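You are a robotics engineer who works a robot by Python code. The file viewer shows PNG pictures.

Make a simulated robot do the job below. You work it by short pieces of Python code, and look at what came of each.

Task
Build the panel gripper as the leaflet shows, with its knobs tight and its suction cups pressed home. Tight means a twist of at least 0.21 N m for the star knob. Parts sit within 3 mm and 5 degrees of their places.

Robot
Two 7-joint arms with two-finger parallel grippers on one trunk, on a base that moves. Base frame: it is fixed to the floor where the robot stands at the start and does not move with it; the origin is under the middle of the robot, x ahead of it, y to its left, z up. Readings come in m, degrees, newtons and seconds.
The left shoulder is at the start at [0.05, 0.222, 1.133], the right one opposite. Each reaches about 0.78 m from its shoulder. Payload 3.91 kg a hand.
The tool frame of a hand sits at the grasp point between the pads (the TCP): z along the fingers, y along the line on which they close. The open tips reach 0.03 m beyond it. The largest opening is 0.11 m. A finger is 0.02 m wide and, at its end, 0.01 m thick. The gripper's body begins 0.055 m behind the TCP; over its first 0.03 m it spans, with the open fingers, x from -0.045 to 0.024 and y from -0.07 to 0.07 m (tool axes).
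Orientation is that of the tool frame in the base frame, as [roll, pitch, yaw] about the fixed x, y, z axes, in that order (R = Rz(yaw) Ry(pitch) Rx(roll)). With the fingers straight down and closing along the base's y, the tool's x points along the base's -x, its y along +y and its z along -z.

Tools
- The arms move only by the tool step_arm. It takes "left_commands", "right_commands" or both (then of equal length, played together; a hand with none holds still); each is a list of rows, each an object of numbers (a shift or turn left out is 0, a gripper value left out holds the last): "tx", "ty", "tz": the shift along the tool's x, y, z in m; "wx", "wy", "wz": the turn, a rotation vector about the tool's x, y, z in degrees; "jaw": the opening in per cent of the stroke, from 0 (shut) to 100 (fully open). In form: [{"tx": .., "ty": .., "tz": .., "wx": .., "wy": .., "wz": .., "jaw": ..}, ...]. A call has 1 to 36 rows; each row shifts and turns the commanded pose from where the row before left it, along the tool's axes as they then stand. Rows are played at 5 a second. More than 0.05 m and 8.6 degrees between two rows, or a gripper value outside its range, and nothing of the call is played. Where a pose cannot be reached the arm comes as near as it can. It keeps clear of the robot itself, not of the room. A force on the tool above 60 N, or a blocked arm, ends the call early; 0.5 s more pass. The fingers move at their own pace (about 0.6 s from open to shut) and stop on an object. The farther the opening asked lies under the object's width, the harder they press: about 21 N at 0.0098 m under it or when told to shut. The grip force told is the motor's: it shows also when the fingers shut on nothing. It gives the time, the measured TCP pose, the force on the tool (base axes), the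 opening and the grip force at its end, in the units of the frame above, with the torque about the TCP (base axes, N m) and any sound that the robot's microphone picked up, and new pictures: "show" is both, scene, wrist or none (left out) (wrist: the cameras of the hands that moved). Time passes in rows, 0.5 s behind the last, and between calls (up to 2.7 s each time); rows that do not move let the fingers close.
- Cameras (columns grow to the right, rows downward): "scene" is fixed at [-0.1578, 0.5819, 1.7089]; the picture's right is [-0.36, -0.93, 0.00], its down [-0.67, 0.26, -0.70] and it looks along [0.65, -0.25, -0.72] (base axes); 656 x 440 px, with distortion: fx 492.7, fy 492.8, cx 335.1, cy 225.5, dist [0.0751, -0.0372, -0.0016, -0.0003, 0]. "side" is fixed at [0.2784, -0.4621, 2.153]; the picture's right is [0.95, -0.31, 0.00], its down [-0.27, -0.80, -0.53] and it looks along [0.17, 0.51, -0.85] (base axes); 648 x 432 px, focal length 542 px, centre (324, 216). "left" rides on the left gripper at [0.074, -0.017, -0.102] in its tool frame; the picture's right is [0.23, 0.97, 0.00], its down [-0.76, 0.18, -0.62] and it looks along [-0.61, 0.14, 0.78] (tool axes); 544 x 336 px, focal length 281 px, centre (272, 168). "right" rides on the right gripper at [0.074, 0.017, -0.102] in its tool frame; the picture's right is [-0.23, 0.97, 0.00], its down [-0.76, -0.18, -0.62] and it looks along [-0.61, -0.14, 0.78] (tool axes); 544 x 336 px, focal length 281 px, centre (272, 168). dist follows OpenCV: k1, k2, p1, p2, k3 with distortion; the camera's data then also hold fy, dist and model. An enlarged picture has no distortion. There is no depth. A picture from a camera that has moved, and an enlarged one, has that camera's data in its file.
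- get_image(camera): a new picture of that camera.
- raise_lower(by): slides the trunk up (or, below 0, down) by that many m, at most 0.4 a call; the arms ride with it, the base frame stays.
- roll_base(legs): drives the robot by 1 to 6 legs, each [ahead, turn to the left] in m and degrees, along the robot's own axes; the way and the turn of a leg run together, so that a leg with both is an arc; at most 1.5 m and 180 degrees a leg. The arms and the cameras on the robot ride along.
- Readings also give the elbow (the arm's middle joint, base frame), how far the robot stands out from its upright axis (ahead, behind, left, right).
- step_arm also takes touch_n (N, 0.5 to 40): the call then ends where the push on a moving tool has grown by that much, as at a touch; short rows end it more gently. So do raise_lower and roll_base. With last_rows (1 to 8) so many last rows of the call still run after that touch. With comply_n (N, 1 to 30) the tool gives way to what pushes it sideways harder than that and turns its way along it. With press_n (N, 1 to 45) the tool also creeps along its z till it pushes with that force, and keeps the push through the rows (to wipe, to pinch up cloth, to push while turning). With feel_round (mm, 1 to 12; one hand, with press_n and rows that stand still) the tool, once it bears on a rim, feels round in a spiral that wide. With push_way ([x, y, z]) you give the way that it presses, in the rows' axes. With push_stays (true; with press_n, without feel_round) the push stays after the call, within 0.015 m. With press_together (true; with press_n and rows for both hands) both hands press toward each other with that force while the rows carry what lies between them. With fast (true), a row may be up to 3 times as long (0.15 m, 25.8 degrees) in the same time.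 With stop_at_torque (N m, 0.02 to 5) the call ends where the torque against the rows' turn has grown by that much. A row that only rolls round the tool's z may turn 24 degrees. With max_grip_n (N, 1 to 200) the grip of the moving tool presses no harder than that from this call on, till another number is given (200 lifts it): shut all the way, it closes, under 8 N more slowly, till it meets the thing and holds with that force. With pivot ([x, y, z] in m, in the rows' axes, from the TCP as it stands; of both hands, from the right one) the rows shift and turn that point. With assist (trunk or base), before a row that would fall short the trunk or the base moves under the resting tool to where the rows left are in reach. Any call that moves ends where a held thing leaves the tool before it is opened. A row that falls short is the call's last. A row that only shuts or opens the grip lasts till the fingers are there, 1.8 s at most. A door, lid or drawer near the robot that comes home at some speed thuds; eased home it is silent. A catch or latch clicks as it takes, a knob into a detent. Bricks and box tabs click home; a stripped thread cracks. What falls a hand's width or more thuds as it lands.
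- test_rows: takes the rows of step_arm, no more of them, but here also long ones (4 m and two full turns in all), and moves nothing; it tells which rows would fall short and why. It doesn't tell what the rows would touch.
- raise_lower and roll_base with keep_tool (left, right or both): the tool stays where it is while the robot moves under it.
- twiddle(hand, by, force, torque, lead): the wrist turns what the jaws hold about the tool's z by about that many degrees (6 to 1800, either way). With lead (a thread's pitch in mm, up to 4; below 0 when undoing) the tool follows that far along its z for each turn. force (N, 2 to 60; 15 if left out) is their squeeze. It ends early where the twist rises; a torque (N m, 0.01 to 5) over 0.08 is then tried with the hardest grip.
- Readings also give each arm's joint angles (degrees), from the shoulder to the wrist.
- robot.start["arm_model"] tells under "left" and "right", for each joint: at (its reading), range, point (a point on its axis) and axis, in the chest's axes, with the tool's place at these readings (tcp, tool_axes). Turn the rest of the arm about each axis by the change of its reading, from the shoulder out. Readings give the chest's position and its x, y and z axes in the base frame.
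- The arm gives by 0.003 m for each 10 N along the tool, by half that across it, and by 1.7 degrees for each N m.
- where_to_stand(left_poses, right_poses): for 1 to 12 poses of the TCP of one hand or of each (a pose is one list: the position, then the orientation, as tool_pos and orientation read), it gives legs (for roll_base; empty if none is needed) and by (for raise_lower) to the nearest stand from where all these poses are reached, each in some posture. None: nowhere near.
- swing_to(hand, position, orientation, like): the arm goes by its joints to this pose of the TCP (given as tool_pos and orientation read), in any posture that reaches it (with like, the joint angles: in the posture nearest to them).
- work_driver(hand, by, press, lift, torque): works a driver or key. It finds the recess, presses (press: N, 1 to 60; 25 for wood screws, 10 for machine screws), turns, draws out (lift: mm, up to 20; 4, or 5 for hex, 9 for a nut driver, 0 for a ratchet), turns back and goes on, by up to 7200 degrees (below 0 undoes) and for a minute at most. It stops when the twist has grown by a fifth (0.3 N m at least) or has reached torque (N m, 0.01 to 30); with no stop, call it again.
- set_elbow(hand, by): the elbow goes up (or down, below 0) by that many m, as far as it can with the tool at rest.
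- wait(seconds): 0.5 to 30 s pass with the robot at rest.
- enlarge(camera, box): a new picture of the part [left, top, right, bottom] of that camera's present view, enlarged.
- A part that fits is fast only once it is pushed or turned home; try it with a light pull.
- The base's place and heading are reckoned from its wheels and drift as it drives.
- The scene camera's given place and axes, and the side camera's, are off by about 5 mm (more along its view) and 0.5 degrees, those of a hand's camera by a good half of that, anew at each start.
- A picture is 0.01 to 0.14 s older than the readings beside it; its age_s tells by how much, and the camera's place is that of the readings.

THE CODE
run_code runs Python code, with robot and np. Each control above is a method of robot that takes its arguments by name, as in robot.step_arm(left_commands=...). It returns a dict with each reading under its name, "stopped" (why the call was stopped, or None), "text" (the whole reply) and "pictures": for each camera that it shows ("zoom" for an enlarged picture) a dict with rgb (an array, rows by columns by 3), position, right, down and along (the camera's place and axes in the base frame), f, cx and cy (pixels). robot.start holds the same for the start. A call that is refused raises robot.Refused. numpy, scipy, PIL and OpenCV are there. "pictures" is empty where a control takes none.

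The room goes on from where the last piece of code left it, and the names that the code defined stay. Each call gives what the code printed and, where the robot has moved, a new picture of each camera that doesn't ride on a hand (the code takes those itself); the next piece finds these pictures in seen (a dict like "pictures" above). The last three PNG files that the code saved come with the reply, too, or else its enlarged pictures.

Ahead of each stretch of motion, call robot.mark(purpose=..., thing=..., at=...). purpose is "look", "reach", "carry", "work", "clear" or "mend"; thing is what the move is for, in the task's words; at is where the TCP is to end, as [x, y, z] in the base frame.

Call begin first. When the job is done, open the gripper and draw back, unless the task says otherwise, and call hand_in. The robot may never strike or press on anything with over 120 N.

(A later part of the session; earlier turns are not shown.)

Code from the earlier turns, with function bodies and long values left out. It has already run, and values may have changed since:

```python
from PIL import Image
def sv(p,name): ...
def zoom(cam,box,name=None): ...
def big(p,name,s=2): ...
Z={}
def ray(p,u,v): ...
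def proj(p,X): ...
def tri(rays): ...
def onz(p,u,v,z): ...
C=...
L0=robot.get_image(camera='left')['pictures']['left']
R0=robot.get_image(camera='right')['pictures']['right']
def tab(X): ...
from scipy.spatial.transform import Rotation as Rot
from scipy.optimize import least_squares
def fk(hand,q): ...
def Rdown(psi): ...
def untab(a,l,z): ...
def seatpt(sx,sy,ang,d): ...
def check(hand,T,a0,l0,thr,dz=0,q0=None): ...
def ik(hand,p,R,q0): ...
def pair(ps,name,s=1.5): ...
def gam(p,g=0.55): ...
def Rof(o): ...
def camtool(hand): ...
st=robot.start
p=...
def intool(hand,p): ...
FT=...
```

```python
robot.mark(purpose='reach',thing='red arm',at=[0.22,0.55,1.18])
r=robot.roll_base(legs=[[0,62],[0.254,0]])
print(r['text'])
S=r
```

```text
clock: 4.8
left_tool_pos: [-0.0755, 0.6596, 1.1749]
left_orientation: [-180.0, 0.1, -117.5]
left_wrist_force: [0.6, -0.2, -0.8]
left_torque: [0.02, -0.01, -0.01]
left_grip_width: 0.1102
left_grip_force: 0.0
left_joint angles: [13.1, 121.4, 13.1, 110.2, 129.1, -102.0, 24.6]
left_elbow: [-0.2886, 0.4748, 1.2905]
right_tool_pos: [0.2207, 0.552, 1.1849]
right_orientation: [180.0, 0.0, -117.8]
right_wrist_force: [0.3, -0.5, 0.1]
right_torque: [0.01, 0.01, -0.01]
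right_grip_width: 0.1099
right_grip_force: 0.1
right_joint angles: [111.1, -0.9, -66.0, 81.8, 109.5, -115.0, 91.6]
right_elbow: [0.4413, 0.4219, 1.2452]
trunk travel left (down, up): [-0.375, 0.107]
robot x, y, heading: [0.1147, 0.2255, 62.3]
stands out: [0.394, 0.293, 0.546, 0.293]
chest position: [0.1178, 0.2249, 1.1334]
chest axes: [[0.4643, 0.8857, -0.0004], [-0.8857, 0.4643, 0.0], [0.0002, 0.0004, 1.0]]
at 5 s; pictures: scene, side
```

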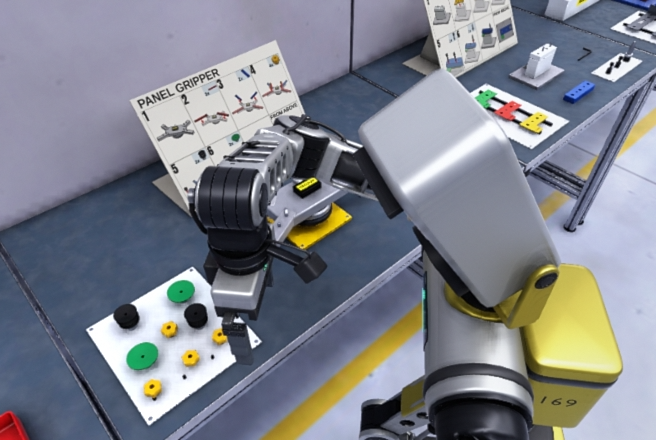

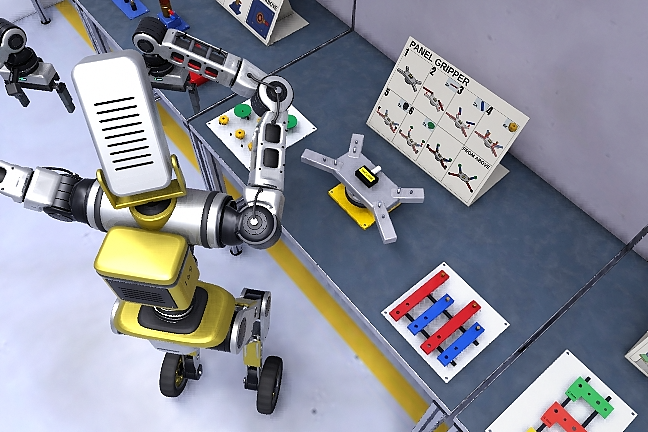

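```python
from scipy.interpolate import PchipInterpolator
TH=21.3
def pose(r,hand): return np.array(r[hand+'_tool_pos'],float),Rof(r[hand+'_orientation'])
def psi_of(R): return np.degrees(np.arctan2(-R[1,0],-R[0,0]))
def wrap(a): return (a+180)%360-180
CMD={h:pose(S,h) for h in('left','right')}
def plan(hand,wps,v=0.045,w=8.0,acc=0.015,jaw=None,jaw_at=0.0,start=None,vend=None):
    """wps: list of (pos, psi[base deg], optional tilt rotvec). Returns rows and end pose."""
    p0,R0_=start if start is not None else CMD[hand]
    ps0=psi_of(R0_); tilt0=Rot.from_matrix(R0_@Rdown(ps0).T).as_rotvec()
    K=[np.r_[p0,ps0,tilt0]]
    for wp in wps:
        ps=K[-1][3]+wrap(wp[1]-K[-1][3]); K.append(np.r_[wp[0],ps,wp[2] if len(wp)>2 else np.zeros(3)])
    K=np.array(K)
    def seglen(D): return np.maximum(np.linalg.norm(D[:,:3],axis=1),np.hypot(D[:,3],np.degrees(np.linalg.norm(D[:,4:],axis=1)))*v/w)
    s=np.r_[0,np.cumsum(np.maximum(seglen(np.diff(K,axis=0)),1e-6))]
    sp=PchipInterpolator(s,K); u=np.linspace(0,s[-1],600); Q=sp(u)
    sl=np.r_[0,np.cumsum(seglen(np.diff(Q,axis=0))+1e-12)]; L=sl[-1]
    n=1
    while True:
        st_=np.array([min(v,acc*(i+1),acc*(n-i)) for i in range(n)])
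        if st_.sum()>=L: break
        n+=1
    ss=np.cumsum(st_)*L/st_.sum(); Q=sp(np.interp(ss,sl,u))
    rows=[];p,R=p0,R0_
    for i,q in enumerate(Q):
        Rn=Rot.from_rotvec(q[4:]).as_matrix()@Rdown(q[3]); d=R.T@(q[:3]-p); wv=np.degrees(Rot.from_matrix(R.T@Rn).as_rotvec())
        row=dict(tx=d[0],ty=d[1],tz=d[2],wx=wv[0],wy=wv[1],wz=wv[2]); row={k:float(x) for k,x in row.items()}
        if jaw is not None and i>=int(jaw_at*n): row['jaw']=float(jaw)
        rows.append(row);p,R=q[:3],Rn
    return rows,(p.copy(),R)
def brief(r,hand):
    p,R=pose(r,hand)
    print('t',r['clock'],'stop',r['stopped'],'| tab',tab(p),'psiT %.2f'%wrap(psi_of(R)-TH),'rp',r[hand+'_orientation'][:2],'| meas-cmd mm',np.round((p-CMD[hand][0])*1000,1),'rot',np.round(np.degrees(Rot.from_matrix(R@CMD[hand][1].T).as_rotvec()),2),
      '\n   F',r[hand+'_wrist_force'],'T',r[hand+'_torque'],'grip',r[hand+'_grip_width'],r[hand+'_grip_force'],'q',r[hand+'_joint angles'],'chest',r['chest position'])
    known=('clock','left_','right_','trunk travel','robot x','stands out','chest ')
    ex=[l for l in r['text'].split('\n') if l and not l.startswith(known)]
    if ex: print('   >>',ex)
def run(hand,rows,end,**kw):
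    global S
    r=robot.step_arm(**{hand+'_commands':rows},**kw);S=r
    if end is not None: CMD[hand]=end
    brief(r,hand)
    if r['stopped'] or end is None: CMD[hand]=pose(r,hand)
    return r
def go(hand,wps,kw={},**k):
    rows,end=plan(hand,wps,**k); return run(hand,rows,end,**kw)
def test(hand,wps,**k):
    rows,end=plan(hand,wps,**k); print(len(rows),robot.test_rows(**{hand+'_commands':rows})['text'])
def W(a,l,z,psiT): return (untab(a,l,z),psiT+TH)
def camview(hand,p,R):
    pos,Rc=camtool(hand);Rw=R@Rc
    return dict(position=p+R@pos,right=Rw[:,0],down=Rw[:,1],along=Rw[:,2],f=281.2,cx=272,cy=168)
HUB={}
for n,sx,sy,ang in[('NL',-.035,.09,115),('NR',-.035,-.09,-115),('FL',.035,.09,40),('FR',.035,-.09,-40)]:
    HUB[n+'s']=untab(*seatpt(sx,sy,ang,0),0.978);HUB[n+'p']=untab(*seatpt(sx,sy,ang,0.034),0.964)
w1=W(0.71,0.05,1.09,12)
cv=camview('right',w1[0],Rdown(w1[1]))
for k,X in HUB.items(): print(k,np.round(proj(cv,X)))
print(tab(CMD['right'][0]))
test('right',[W(0.62,0.29,1.14,28),w1],jaw=42)
test('right',[W(0.62,0.29,1.14,28),w1,W(0.66,-0.17,1.05,3),W(0.615,-0.249,0.95,0),W(0.615,-0.249,0.9,0)],jaw=42)
```

```text
NLs [421.  59.]
NLp [461.  33.]
NRs [181.  64.]
NRp [141.  40.]
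FLs [397. 139.]
FLp [408. 153.]
FRs [198. 142.]
FRp [184. 157.]
[0.4061 0.4341 1.1849]
14 every row is in reach
24 right hand would fall short: row 14, 15, 16, 17, 18, 19, 20, 21 (row 14: joint 1, 6 at its end (1 is at the shoulder); short by 0.03 m and 2.0 degrees; another posture of the arm reaches the last pose; with assist the robot looks for a place from which the rows are in reach)
at 5 s; pictures: scene, side
```

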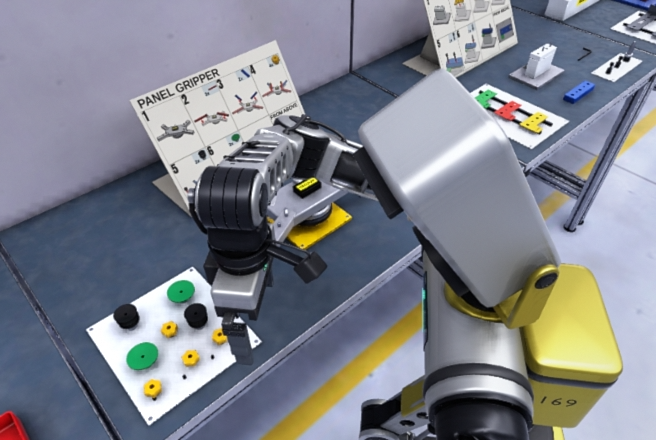

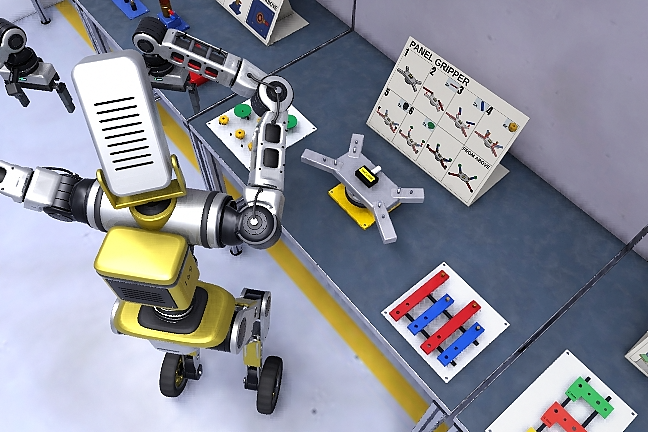

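```python
def longrows(hand,wps,dz=0,start=None,rot=0,ctr=None):
    p,R=start if start is not None else CMD[hand];rows=[]
    for wp in wps:
        pn=wp[0]-np.array([0,0,dz]);psn=wp[1]
        if rot:
            Rz=Rot.from_euler('z',-rot,degrees=True).as_matrix();pn=Rz@(pn-ctr)+ctr;psn=psn-rot
        Rn=Rdown(psn);d=R.T@(pn-p);wv=np.degrees(Rot.from_matrix(R.T@Rn).as_rotvec())
        rows.append({k:float(x) for k,x in zip(('tx','ty','tz','wx','wy','wz'),np.r_[d,wv])});p,R=pn,Rn
    return rows
def seatW(n,d,z):
    sx,sy,ang={'NL':(-.035,.09,115),'NR':(-.035,-.09,-115),'FL':(.035,.09,40),'FR':(.035,-.09,-40)}[n]
    return W(*seatpt(sx,sy,ang,d),z,ang)
first=[W(0.62,0.29,1.14,28),w1,W(0.66,-0.17,1.05,3)]
def trip(a,l,n,back=True):
    s=[W(a,l,0.95,0),W(a,l,0.895,0),W(a,l,1.02,0),seatW(n,0.05,1.04),seatW(n,0.05,0.985)]
    return s+[seatW(n,0.05,1.04)]
for dz in (0,0.05,0.1):
    for nm,seq in (('red',trip(0.615,-0.249,'NL')+trip(0.615,-0.358,'NR')+trip(0.625,-0.303,'FL')),('blue',trip(0.615,-0.249,'NR')+trip(0.625,-0.404,'FR'))):
        try: print(dz,nm,robot.test_rows(right_commands=longrows('right',first+seq,dz))['text'])
        except robot.Refused as e: print(dz,nm,'refused',e)
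```

```text
0 red right hand would fall short: row 3, 4, 5, 6, 7 (row 3: joint 1, 6 at its end (1 is at the shoulder); short by 0.229 m and 9.0 degrees; another posture of the arm reaches the last pose; with assist the robot looks for a place from which the rows are in reach)
0 blue right hand would fall short: row 3, 4, 5, 6, 7, 8 (row 3: joint 1, 6 at its end (1 is at the shoulder); short by 0.229 m and 9.0 degrees; another posture of the arm reaches the last pose; with assist the robot looks for a place from which the rows are in reach)
0.05 red every row is in reach
0.05 blue every row is in reach
0.1 red every row is in reach
0.1 blue every row is in reach
at 5 s; pictures: scene, side
```

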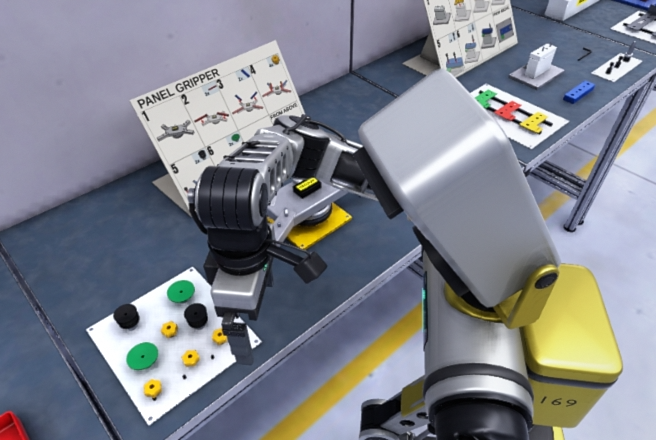

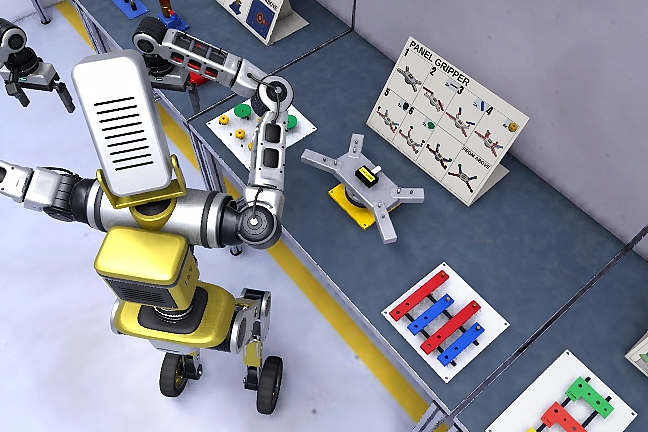

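```python
robot.mark(purpose='reach',thing='red arm',at=[float(x) for x in w1[0]])
r=robot.raise_lower(by=0.09);S=r
CMD={h:pose(S,h) for h in('left','right')};brief(r,'right')
wps=[W(0.62,0.29,1.17,28),w1]
rows,end=plan('right',wps,jaw=42)
t=robot.test_rows(right_commands=rows)['text'];print(t)
if 'every row' in t:
    r=run('right',rows,end)
    print(r['right_elbow'])
    V={}
    p=robot.get_image(camera='right')['pictures']['right'];big(p,'a.png');V['h0']=p
    print(p['position'],camview('right',*pose(r,'right'))['position'])
```

```text
t 6.5 stop None | tab [0.4069 0.4337 1.2749] psiT 40.90 rp [180.0, 0.0] | meas-cmd mm [0. 0. 0.] rot [0. 0. 0.] 
   F [-0.4, 0.3, -0.9] T [0.01, 0.02, 0.0] grip 0.1099 0.0 q [111.0, -0.8, -66.0, 81.9, 109.5, -114.9, 91.6] chest [0.117, 0.2268, 1.2228]
every row is in reach
t 10.2 stop None | tab [0.7087 0.0509 1.0916] psiT 12.40 rp [179.7, 0.1] | meas-cmd mm [-1.5  0.4  1.6] rot [0.31 0.08 0.4 ] 
   F [0.1, 1.1, -0.6] T [-0.01, -0.01, 0.03] grip 0.0461 0.1 q [107.3, 94.5, -94.1, 117.0, 95.1, -102.2, 52.0] chest [0.1183, 0.2248, 1.2216]
   >> ["right joints allow a turn about the tool's z of: [120.0, -220.0]"]
[0.6027, 0.0271, 1.218]
[0.5702 0.2798 1.1941] [0.571  0.2774 1.1936]
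at 10 s; pictures: scene, side, a.png
```

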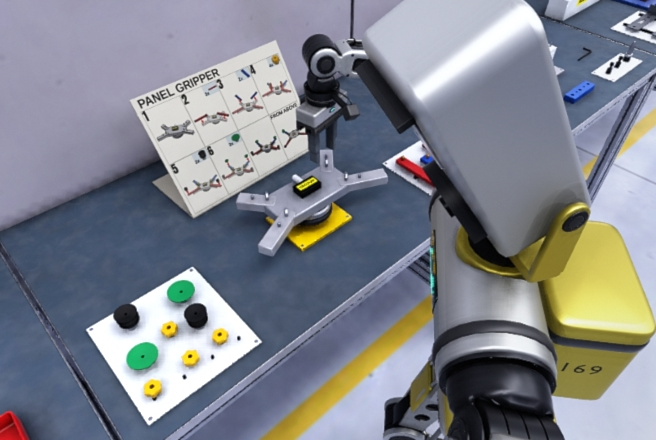

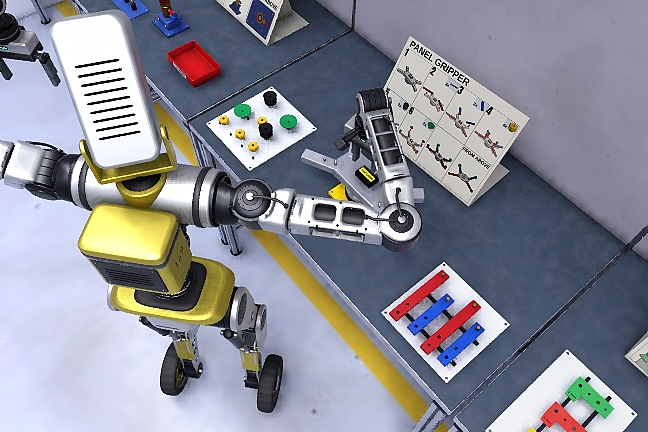

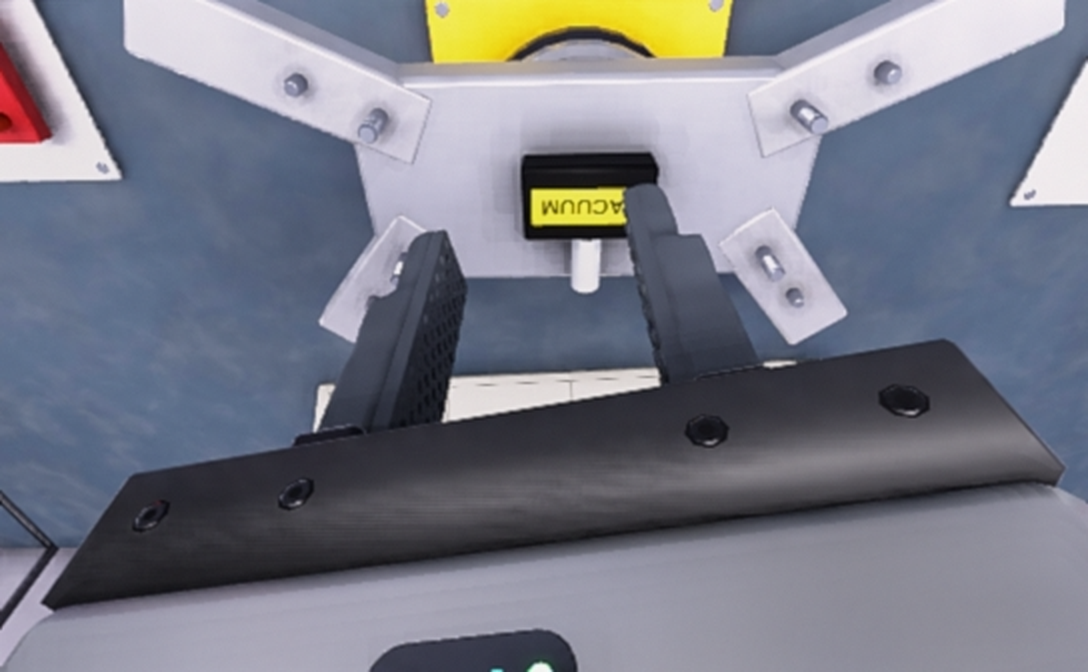

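```python
import cv2
from PIL import ImageDraw
def zat(cam,uv,half=45):
    Wd,Ht={'left':(544,336),'right':(544,336),'scene':(656,440),'side':(648,432)}[cam]
    hw=half;hh=half*Ht/Wd
    u=min(max(uv[0],hw),Wd-hw);v=min(max(uv[1],hh),Ht-hh)
    return zoom(cam,[int(round(u-hw)),int(round(v-hh)),int(round(u+hw)),int(round(v+hh))])
def grid(ps,name,s=1.0,cols=2,marks=None):
    ims=[Image.fromarray(np.asarray(p['rgb']).astype('uint8')) for p in ps]
    w=max(i.width for i in ims);h=max(i.height for i in ims);rows=(len(ims)+cols-1)//cols
    o=Image.new('RGB',(w*cols,h*rows))
    for k,i in enumerate(ims): o.paste(i,((k%cols)*w,(k//cols)*h))
    o=o.resize((int(o.width*s),int(o.height*s)),Image.LANCZOS)
    if marks:
        d=ImageDraw.Draw(o)
        for k,ms in enumerate(marks):
            for m in ms:
                m=np.atleast_2d(m)
                for (u,v) in m:
                    if 0<=u<w and 0<=v<h:
                        x=(u+(k%cols)*w)*s;y=(v+(k//cols)*h)*s
                        if len(m)==1: d.line([x-4,y,x+4,y],fill=(255,0,255));d.line([x,y-4,x,y+4],fill=(255,0,255))
                        else: d.point([x,y],fill=(0,255,0))
    o.save(name)
V['h_NL']=zat('right',(423,48));V['h_NR']=zat('right',(168,52));V['h_FL']=zat('right',(390,138));V['h_y1']=zat('right',(221,5));V['h_y2']=zat('right',(358,5));V['h_t']=zat('right',(30,75))
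ks=['h_NL','h_NR','h_FL','h_y1','h_y2','h_t']
for k in ks: print(k,V[k]['position'],V[k]['along'],V[k]['f'],V[k]['cx'],V[k]['cy'])
for i in range(3):
    p=robot.get_image(camera='right')['pictures']['right'];print(p['position'],p['along'])
q=zat('right',(423,48))
print(cv2.phaseCorrelate(np.float32(q['rgb'].mean(2)),np.float32(V['h_NL']['rgb'].mean(2))))
grid([V[k] for k in ks[:4]],'a.png',s=1.5);grid([V[k] for k in ks[4:]],'b.png',s=1.5)
Z['sc_hubR']=zoom('scene',[305,140,395,201]);big(Z['sc_hubR'],'c.png')
```

```text
h_NL [0.5702 0.2798 1.1941] [ 0.5819  0.2196 -0.783 ] 1687.1 -634.0 888.0
h_NR [0.5702 0.2798 1.1941] [ 0.5819  0.2196 -0.783 ] 1687.1 896.0 864.0
h_FL [0.5702 0.2798 1.1941] [ 0.5819  0.2196 -0.783 ] 1687.1 -436.0 348.0
h_y1 [0.5702 0.2798 1.1941] [ 0.5819  0.2196 -0.783 ] 1687.1 578.0 1008.0
h_y2 [0.5702 0.2798 1.1941] [ 0.5819  0.2196 -0.783 ] 1687.1 -244.0 1008.0
h_t [0.5702 0.2798 1.1941] [ 0.5819  0.2196 -0.783 ] 1687.1 1632.0 726.0
[0.5702 0.2798 1.1941] [ 0.5819  0.2196 -0.783 ]
[0.5702 0.2798 1.1941] [ 0.5819  0.2196 -0.783 ]
[0.5702 0.2798 1.1941] [ 0.5819  0.2196 -0.783 ]
((-0.003647565011874576, 0.0040815130001590205), 0.9923265215791301)
at 10 s; pictures: a.png, b.png, c.png
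```

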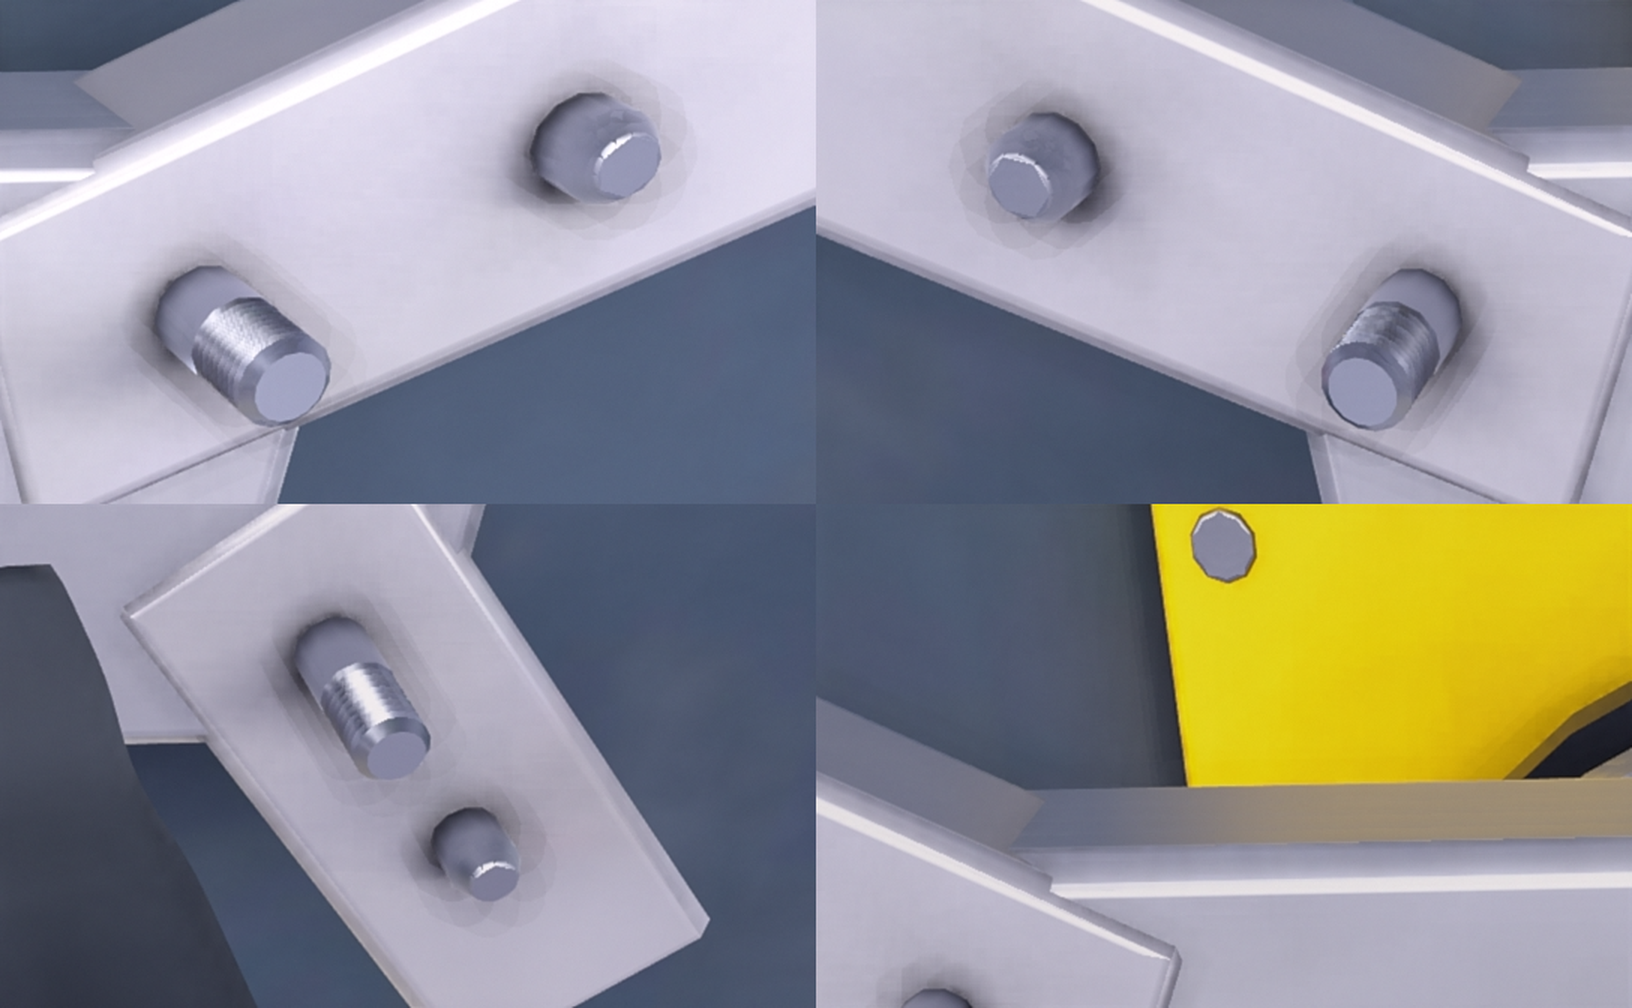

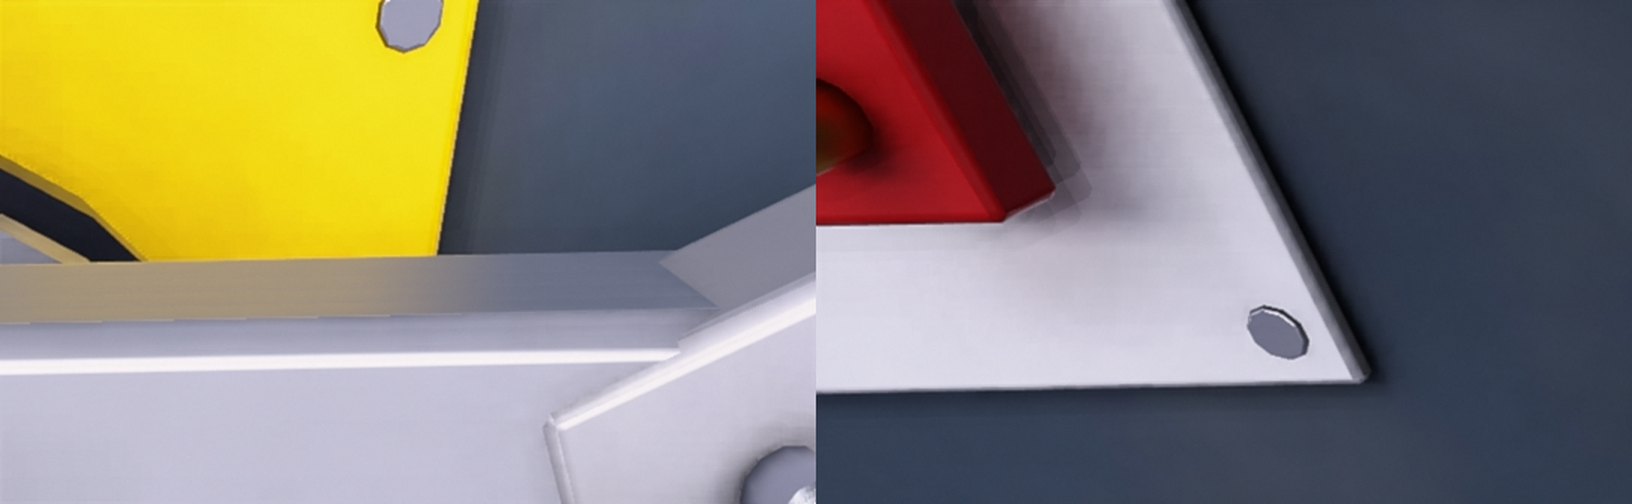

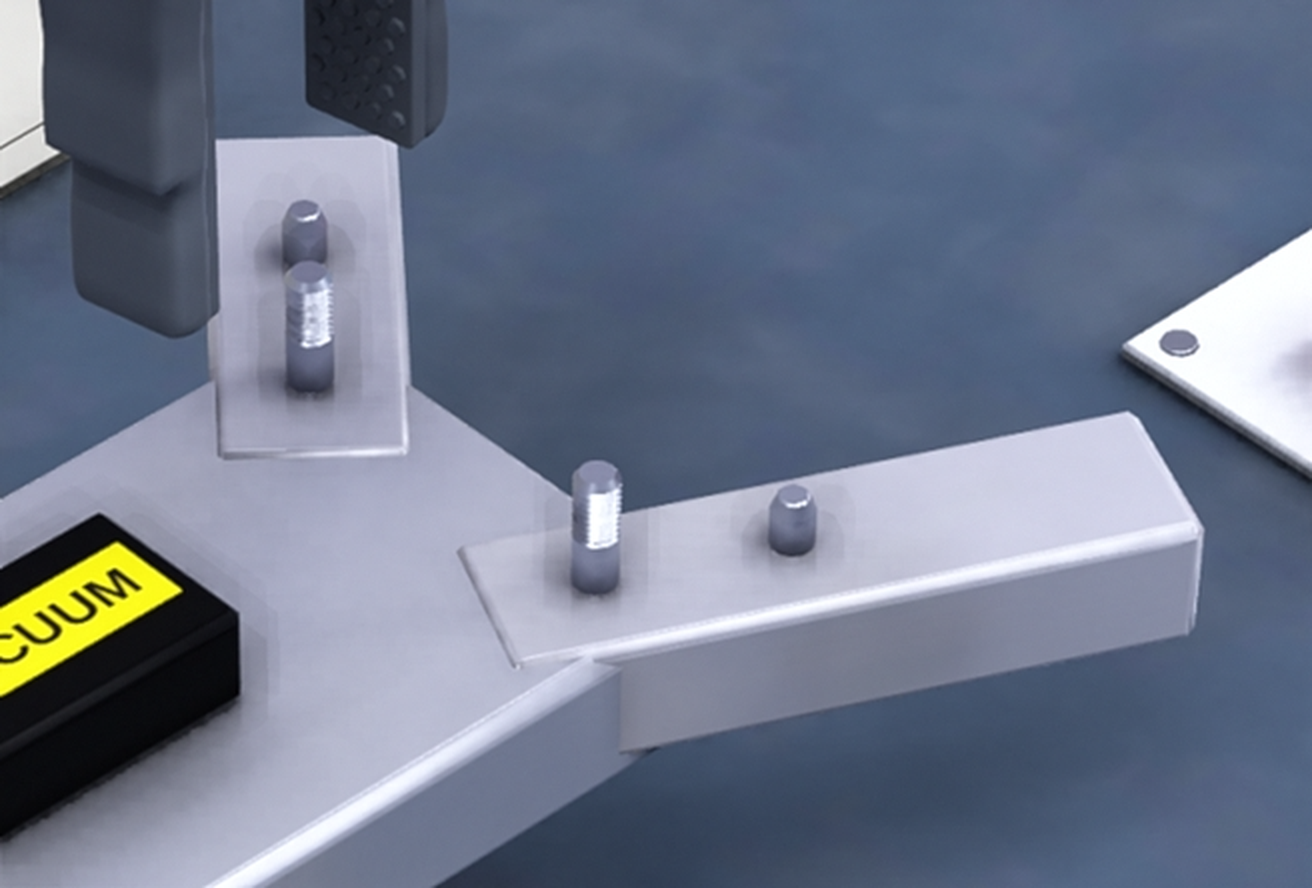

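```python
ST={};OBS=[];TOBS=[]
def toolpose_pic(hand,p):
    pos,Rc=camtool(hand);Rw=np.c_[p['right'],p['down'],p['along']]
    R=Rot.from_matrix(Rw@Rc.T).as_matrix();return np.array(p['position'])-R@pos,R
def station(name,hand,stand,r=None,pic=None):
    if pic is None: pic=robot.get_image(camera=hand)['pictures'][hand]
    ps=[toolpose_pic(hand,pic)]
    if r is not None: ps.append(pose(r,hand))
    p=np.mean([a for a,b in ps],0);R=Rot.from_matrix([b for a,b in ps]).mean().as_matrix()
    ST[name]=dict(hand=hand,stand=stand,p=p,R=R,n=len(ps),cmd=CMD[hand],samples=ps);V[name]=pic
    return pic
def ob(stn,pic,pt,uv,s=1.0,sig=1.0):
    OBS.append((stn,pt,((uv[0]/s-pic['cx'])/pic['f'],(uv[1]/s-pic['cy'])/pic['f']),sig/pic['f']))
FIX={c:(np.array(Z[k]['position']),Rot.from_matrix(np.c_[Z[k]['right'],Z[k]['down'],Z[k]['along']]).as_matrix()) for c,k in(('scene','sc_hub'),('side','si_hub'))}
for g in('arm','kn'):
    for k,(a,b) in C[g].items():
        ob('scene',Z['sc_'+g],k,a,2,0.7);ob('side',Z['si_'+g],k,b,2,0.7)
for cam,zk,dd in[('side','si_hubL',{'NLs':(646,379),'NLp':(513,362),'FLs':(876,229),'FLp':(895,153),'yL':(598,768),'scrA':(380,6)}),
  ('side','si_hubR',{'FRs':(667,142),'FRp':(810,177),'NRs':(433,309),'NRp':(474,467),'yR':(250,588)}),
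  ('scene','sc_hubL',{'FLs':(586,123),'FLp':(418,157),'NLs':(818,315),'NLp':(738,486),'yL':(1018,761)}),
  ('scene','sc_hubR',{'FRs':(308,272),'FRp':(304,208),'NRs':(597,470),'NRp':(794,493),'scr3':(1179,342)}),
  ('side','si_arm',{'scr3':(642,67)}),('scene','sc_kn',{'K4':(534,657)}),('scene','sc_k2',{'K4':(349,647),'K3':(760,322),'K2':(1082,83),'G2':(247,320)})]:
    for k,uv in dd.items(): ob(cam,Z[zk],k,uv,2,0.7)
station('h','right','A',S,V['h0'])
for zk,dd in[('h_NL',{'NLs':(289,386),'NLp':(627,167)}),('h_NR',{'NRp':(1019-816,186),'NRs':(1363-816,392)}),('h_FL',{'FLs':(396,251),'FLp':(493,378)}),('h_y1',{'yR':(1224-816,41)}),('h_y2',{'yL':(409,17)}),('h_t',{'scr3':(1278-816,332)})]:
    for k,uv in dd.items(): ob('h',V[zk],k,uv,1.5,1.3)
station('L0','left','0',robot.start,L0)
for k,uv in {'scrC':(270,148),'scrA':(240,611),'scrB':(729,566),'K2':(413,277),'K3':(601,249),'K4':(841,206),'K1':(551,428),'G2':(749,361),'S1':(658,572)}.items(): ob('L0',Z['L0k'],k,uv,2,0.7)
for hand in FT:
    for k,uv,sg in FT[hand]:
        p=Z[k];TOBS.append((hand,sg,((uv[0]/1.5-p['cx'])/p['f'],(uv[1]/1.5-p['cy'])/p['f']),3/p['f']))
SOL={}
def cam_of(stn,X):
    if stn in FIX:
        p,R=FIX[stn];d=X[stn];p=p+d[:3];R=Rot.from_rotvec(d[3:]).as_matrix()@R;sd='0'
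    else:
        s=ST[stn];d=X['st_'+stn];pt=s['p']+d[:3];Rt=Rot.from_rotvec(d[3:]).as_matrix()@s['R']
        pc,Rc=handeye(s['hand'],X);p=pt+Rt@pc;R=Rt@Rc;sd=s['stand']
    if sd!='A':
        d=X['sd_'+sd];Rs=Rot.from_rotvec(d[3:]).as_matrix();c=np.array([0.12,0.22,0.9]);p=Rs@(p-c)+c+d[:3];R=Rs@R
    return p,R
def handeye(hand,X=None):
    X=SOL if X is None else X
    pc,Rc=camtool(hand);d=X[hand];return pc+d[:3],Rot.from_rotvec(d[3:]).as_matrix()@Rc
EXTRA=[]
def solve(verbose=True):
    global SOL
    D=np.radians(1);pri={'scene':[.006]*3+[.5*D]*3,'side':[.006]*3+[.5*D]*3,'left':[.003]*3+[.3*D]*3,'right':[.003]*3+[.3*D]*3,'tip':[.001,.001]}
    for sd in {s['stand'] for s in ST.values()}|{'0'}:
        if sd!='A': pri['sd_'+sd]=[.008,.008,.0005,.03*D,.03*D,.7*D]
    for k,s in ST.items(): pri['st_'+k]=[.001/np.sqrt(s['n'])]*3+[.13*D/np.sqrt(s['n'])]*3
    X0={k:SOL.get(k,np.zeros(len(v))) for k,v in pri.items()}
    pts=sorted({o[1] for o in OBS if len({q[0] for q in OBS if q[1]==o[1]})>1})
    for pt in pts:
        if pt in SOL: X0[pt]=SOL[pt];continue
        rs=[]
        for stn,k,xy,sg in OBS:
            if k==pt:
                p,R=cam_of(stn,X0);d=R@np.r_[xy,1];rs.append((p,d/np.linalg.norm(d)))
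        X0[pt]=tri(rs)[0]
    keys=list(X0);idx=np.cumsum([0]+[len(X0[k]) for k in keys]);use=[o for o in OBS if o[1] in pts]
    def un(x): return {k:x[idx[i]:idx[i+1]] for i,k in enumerate(keys)}
    stns=sorted({o[0] for o in use});si=np.array([stns.index(o[0]) for o in use]);pi=np.array([idx[keys.index(o[1])] for o in use]);xy=np.array([o[2] for o in use]);sg=np.array([o[3] for o in use])
    def f(x):
        X=un(x);cs=[cam_of(s,X) for s in stns];Pp=np.array([c[0] for c in cs])[si];Rr=np.array([c[1] for c in cs])[si]
        c=np.einsum('nij,ni->nj',Rr,x[pi[:,None]+np.arange(3)]-Pp);out=[((c[:,:2]/c[:,2:]-xy)/sg[:,None]).ravel()]
        he={h:handeye(h,X) for h in('left','right')}
        for hand,s2,uv,s in TOBS:
            pc,Rc=he[hand];c=Rc.T@(np.array([s2[0]*(0.0098+X['tip'][0]),s2[1]*0.055,0.030+X['tip'][1]])-pc);out.append((c[:2]/c[2]-uv)/s)
        for k,v in pri.items(): out.append(X[k]/np.array(v))
        for e in EXTRA: out.append(np.atleast_1d(e(X)))
        return np.concatenate(out)
    s=least_squares(f,np.concatenate([X0[k] for k in keys]),x_scale=1e-3,loss='soft_l1',f_scale=2.5,max_nfev=30)
    SOL=un(s.x);res=s.fun[:2*len(use)].reshape(-1,2)
    if verbose:
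        print('rms',np.sqrt((res**2).mean()),'worst',[(use[i][0],use[i][1],np.round(res[i],1)) for i in np.argsort(-np.abs(res).max(1))[:4]])
        for k in pri:
            if len(SOL[k])==6 and (not k.startswith('st_') or verbose>1): print(k,np.round(SOL[k][:3]*1000,1),np.round(np.degrees(SOL[k][3:]),2))
        print('tip',SOL['tip'])
solve(2)
for k in SOL:
    if len(SOL[k])==3: print(k,tab(SOL[k]))
for n in('NL','NR','FL','FR'):
    d=tab(SOL[n+'p']-SOL[n+'s']);print(n,np.hypot(*d[:2]),np.degrees(np.arctan2(d[1],d[0])),d[2])
```

```text
rms 0.22132904573419268 worst [('side', 'B1pin', array([ 0.4, -0.7])), ('side', 'R2pin', array([ 0.4, -0.6])), ('side', 'FRs', array([-0.3,  0.6])), ('side', 'scrA', array([-0.1,  0.5]))]
scene [0.8 3.2 2.5] [ 0.05  0.01 -0.13]
side [ 0.1 -0.9 -3. ] [-0.19 -0.2  -0.01]
left [ 1.4 -0.1  3.4] [-0.03 -0.01  0.13]
right [-1.   1.  -2.6] [-0.03  0.02 -0.03]
sd_0 [-1.9  1.1 -0. ] [-0.   -0.    0.48]
st_h [ 0. -0.  0.] [ 0.01  0.01 -0.01]
st_L0 [-0. -0. -0.] [-0.01 -0.01  0.02]
tip [-0.0001 -0.0001]
B1h1 [ 0.5809 -0.3044  0.8732]
B1h2 [ 0.6149 -0.3045  0.8733]
B1pin [ 0.6911 -0.3038  0.8846]
B2h1 [ 0.5831 -0.4059  0.8729]
B2h2 [ 0.6168 -0.4053  0.8733]
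B2pin [ 0.6931 -0.4044  0.885 ]
FLp [0.8047 0.1849 0.9581]
FLs [0.7788 0.1631 0.9708]
FRp [ 0.8057 -0.0385  0.9579]
FRs [ 0.78   -0.0169  0.9704]
G1 [0.7371 0.4237 0.8784]
G2 [0.6518 0.5506 0.8788]
K1 [0.6793 0.4844 0.8747]
K2 [0.5991 0.4198 0.8745]
K3 [0.5961 0.486  0.8744]
K4 [0.5892 0.5659 0.8747]
NLp [0.6945 0.1935 0.9579]
NLs [0.7089 0.1629 0.9705]
NRp [ 0.6954 -0.0479  0.9578]
NRs [ 0.7098 -0.0172  0.9706]
R1h1 [ 0.5709 -0.2497  0.8729]
R1h2 [ 0.6044 -0.2493  0.8738]
R1pin [ 0.731  -0.2486  0.8846]
R2h1 [ 0.571  -0.3595  0.8732]
R2h2 [ 0.605  -0.3595  0.8734]
R2pin [ 0.7313 -0.3588  0.8844]
S1 [0.7473 0.533  0.8949]
S2 [0.658  0.4327 0.8945]
pegA [0.578  0.3922 0.8597]
pegB [0.5777 0.452  0.8595]
pegC [0.5775 0.5119 0.8597]
scr1 [ 0.5538 -0.2255  0.8516]
scr2 [ 0.768  -0.4385  0.8518]
scr3 [ 0.7675 -0.2248  0.8517]
scrA [0.7952 0.3715 0.8524]
scrB [0.7939 0.5953 0.8534]
scrC [0.5514 0.3706 0.8521]
yL [0.6823 0.1448 0.8581]
yR [0.6827 0.0009 0.8579]
NL 0.0337851825389991 115.32062192815363 -0.012548540170734035
NR 0.03393632077657575 -115.0994037645532 -0.012856792977092635
FL 0.033816149130809374 40.142942609169246 -0.012697894162222667
FR 0.03352252181347691 -39.999226586458484 -0.0124985084646424
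at 10 s; pictures: none, as the robot has not moved
```

```python
def corr(stn,pic):
    p,R=cam_of(stn,SOL);q=dict(pic);q.update(position=p,right=R[:,0],down=R[:,1],along=R[:,2]);return q
def zon(p,uv,xy):  # height at which the ray passes nearest to the vertical through xy
    o,d=ray(p,*uv);t=((np.asarray(xy)[:2]-o[:2])@d[:2])/(d[:2]@d[:2]);return o+d*t
a=corr('scene',Z['sc_arm']);b=corr('side',Z['si_arm'])
for uv in[(757,698),(822,651),(244,370)]: print('R1 top corner',tab(onz(a,uv[0]/2,uv[1]/2,0.8732)))
c=onz(a,822/2,651/2,0.8732);print('bottom',zon(a,(818/2,677/2),c))
c=onz(a,244/2,370/2,0.8732);print('bottom',zon(a,(244/2,400/2),c))
for uv in[(277,381),(329,431),(630,96),(680,145),(399,474),(448,523),(662,255),(712,305)]: print('corner',tab(onz(b,uv[0]/2,uv[1]/2,0.8732)))
h=corr('h',V['h_NL'])
# seat height from base of pin/stud
for uv,k in[((207,317),'NLs'),((588,146),'NLp')]: print(k,zon(h,(uv[0]/1.5,uv[1]/1.5),SOL[k]))
b=corr('side',Z['si_hubR'])
u=untab(np.cos(np.radians(-115)),np.sin(np.radians(-115)),0);n=np.cross([0,0,1],u)
for uv in[(335,315),(467,288),(484,766),(635,731)]:
    X=onz(b,uv[0]/2,uv[1]/2,0.946)-SOL['NRs'];print('seat',X@u,X@n)
# diameters
for pic,stn,uv1,uv2,z,s in[(V['h_NL'],'h',(255,386),(324,386),0.9705,1.5),(V['h_NL'],'h',(596,167),(658,167),0.958,1.5),(Z['si_arm'],'side',(322,381),(348,381),0.873,2)]:
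    q=corr(stn,pic);print(np.linalg.norm(onz(q,uv1[0]/s,uv1[1]/s,z)-onz(q,uv2[0]/s,uv2[1]/s,z)))
```

```text
R1 top corner [ 0.5534 -0.2334  0.8732]
R1 top corner [ 0.5535 -0.2616  0.8732]
R1 top corner [ 0.7436 -0.2351  0.8732]
bottom [ 0.6104 -0.0431  0.8638]
bottom [0.7778 0.0502 0.8622]
corner [ 0.5538 -0.2359  0.8732]
corner [ 0.5554 -0.2628  0.8732]
corner [ 0.7437 -0.2358  0.8732]
corner [ 0.7435 -0.2631  0.8732]
corner [ 0.5641 -0.2915  0.8732]
corner [ 0.565  -0.3166  0.8732]
corner [ 0.7042 -0.2914  0.8732]
corner [ 0.704  -0.3179  0.8732]
NLs [0.6014 0.4093 0.9508]
NLp [0.5767 0.4325 0.9507]
seat -0.0187426200731652 -0.014602839569223484
seat -0.018577651605069967 0.016094739453917692
seat 0.09951086795227365 -0.01716948554180297
seat 0.09908479033370797 0.016777068904971153
0.006101467622801839
0.0054997068789967235
0.0098144919723842
at 10 s; pictures: none, as the robot has not moved
```

```python
def armpose(n):
    h1,h2,pn=SOL[n+'h1'],SOL[n+'h2'],SOL[n+'pin'];u=pn-h1;u[2]=0;u/=np.linalg.norm(u)
    return (h1+h2)/2-0.017*u,u,np.degrees(np.arctan2(u[1],u[0]))
def safe_go(hand,wps,kw={},**k):
    rows,end=plan(hand,wps,**k);t=robot.test_rows(**{hand+'_commands':rows})['text']
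    if 'every row' not in t: print('NOT MOVED:',t);return None
    return run(hand,rows,end,**kw)
h1,u,ps=armpose('R1');g=h1+0.05*u;g[2]=0.935
robot.mark(purpose='reach',thing='red arm',at=[float(g[0]),float(g[1]),0.892])
r=safe_go('right',[W(0.665,-0.17,1.04,4),(g+[0,0,0.03],ps),(g,ps)],jaw=37)
def look(stn,hand,pts,half=45,stand=None):
    out=[]
    for X in pts:
        s=ST[stn];pc,Rc=handeye(hand);Rw=s['R']@Rc
        cv=dict(position=s['p']+s['R']@pc,right=Rw[:,0],down=Rw[:,1],along=Rw[:,2],f=281.2,cx=272,cy=168)
        z=zat(hand,proj(cv,X),half);q=dict(z);q.update({k:cv[k] for k in('position','right','down','along')});out.append(q)
    return out
if r:
    print(r['right_elbow'])
    big(station('r1','right','A',r),'a.png')
    names=['R1h1','R1h2','B1h1','B1h2'];zs=look('r1','right',[SOL[k] for k in names])
    grid(zs,'b.png',1.5,marks=[[proj(z,SOL[k])] for z,k in zip(zs,names)])
```

```text
t 12.8 stop None | tab [ 0.6215 -0.2488  0.9334] psiT 0.60 rp [-179.8, 0.1] | meas-cmd mm [ 0.6  0.8 -1.6] rot [-0.15 -0.17  0.22] 
   F [-0.2, 0.3, -0.2] T [0.01, 0.03, 0.0] grip 0.0412 0.1 q [98.5, 142.1, -109.3, 105.3, 79.4, -78.3, 5.9] chest [0.1163, 0.2261, 1.224]
   >> ["right joints allow a turn about the tool's z of: [170.0, -180.0]"]
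[0.4094, -0.1169, 1.1842]
at 13 s; pictures: scene, side, a.png, b.png
```

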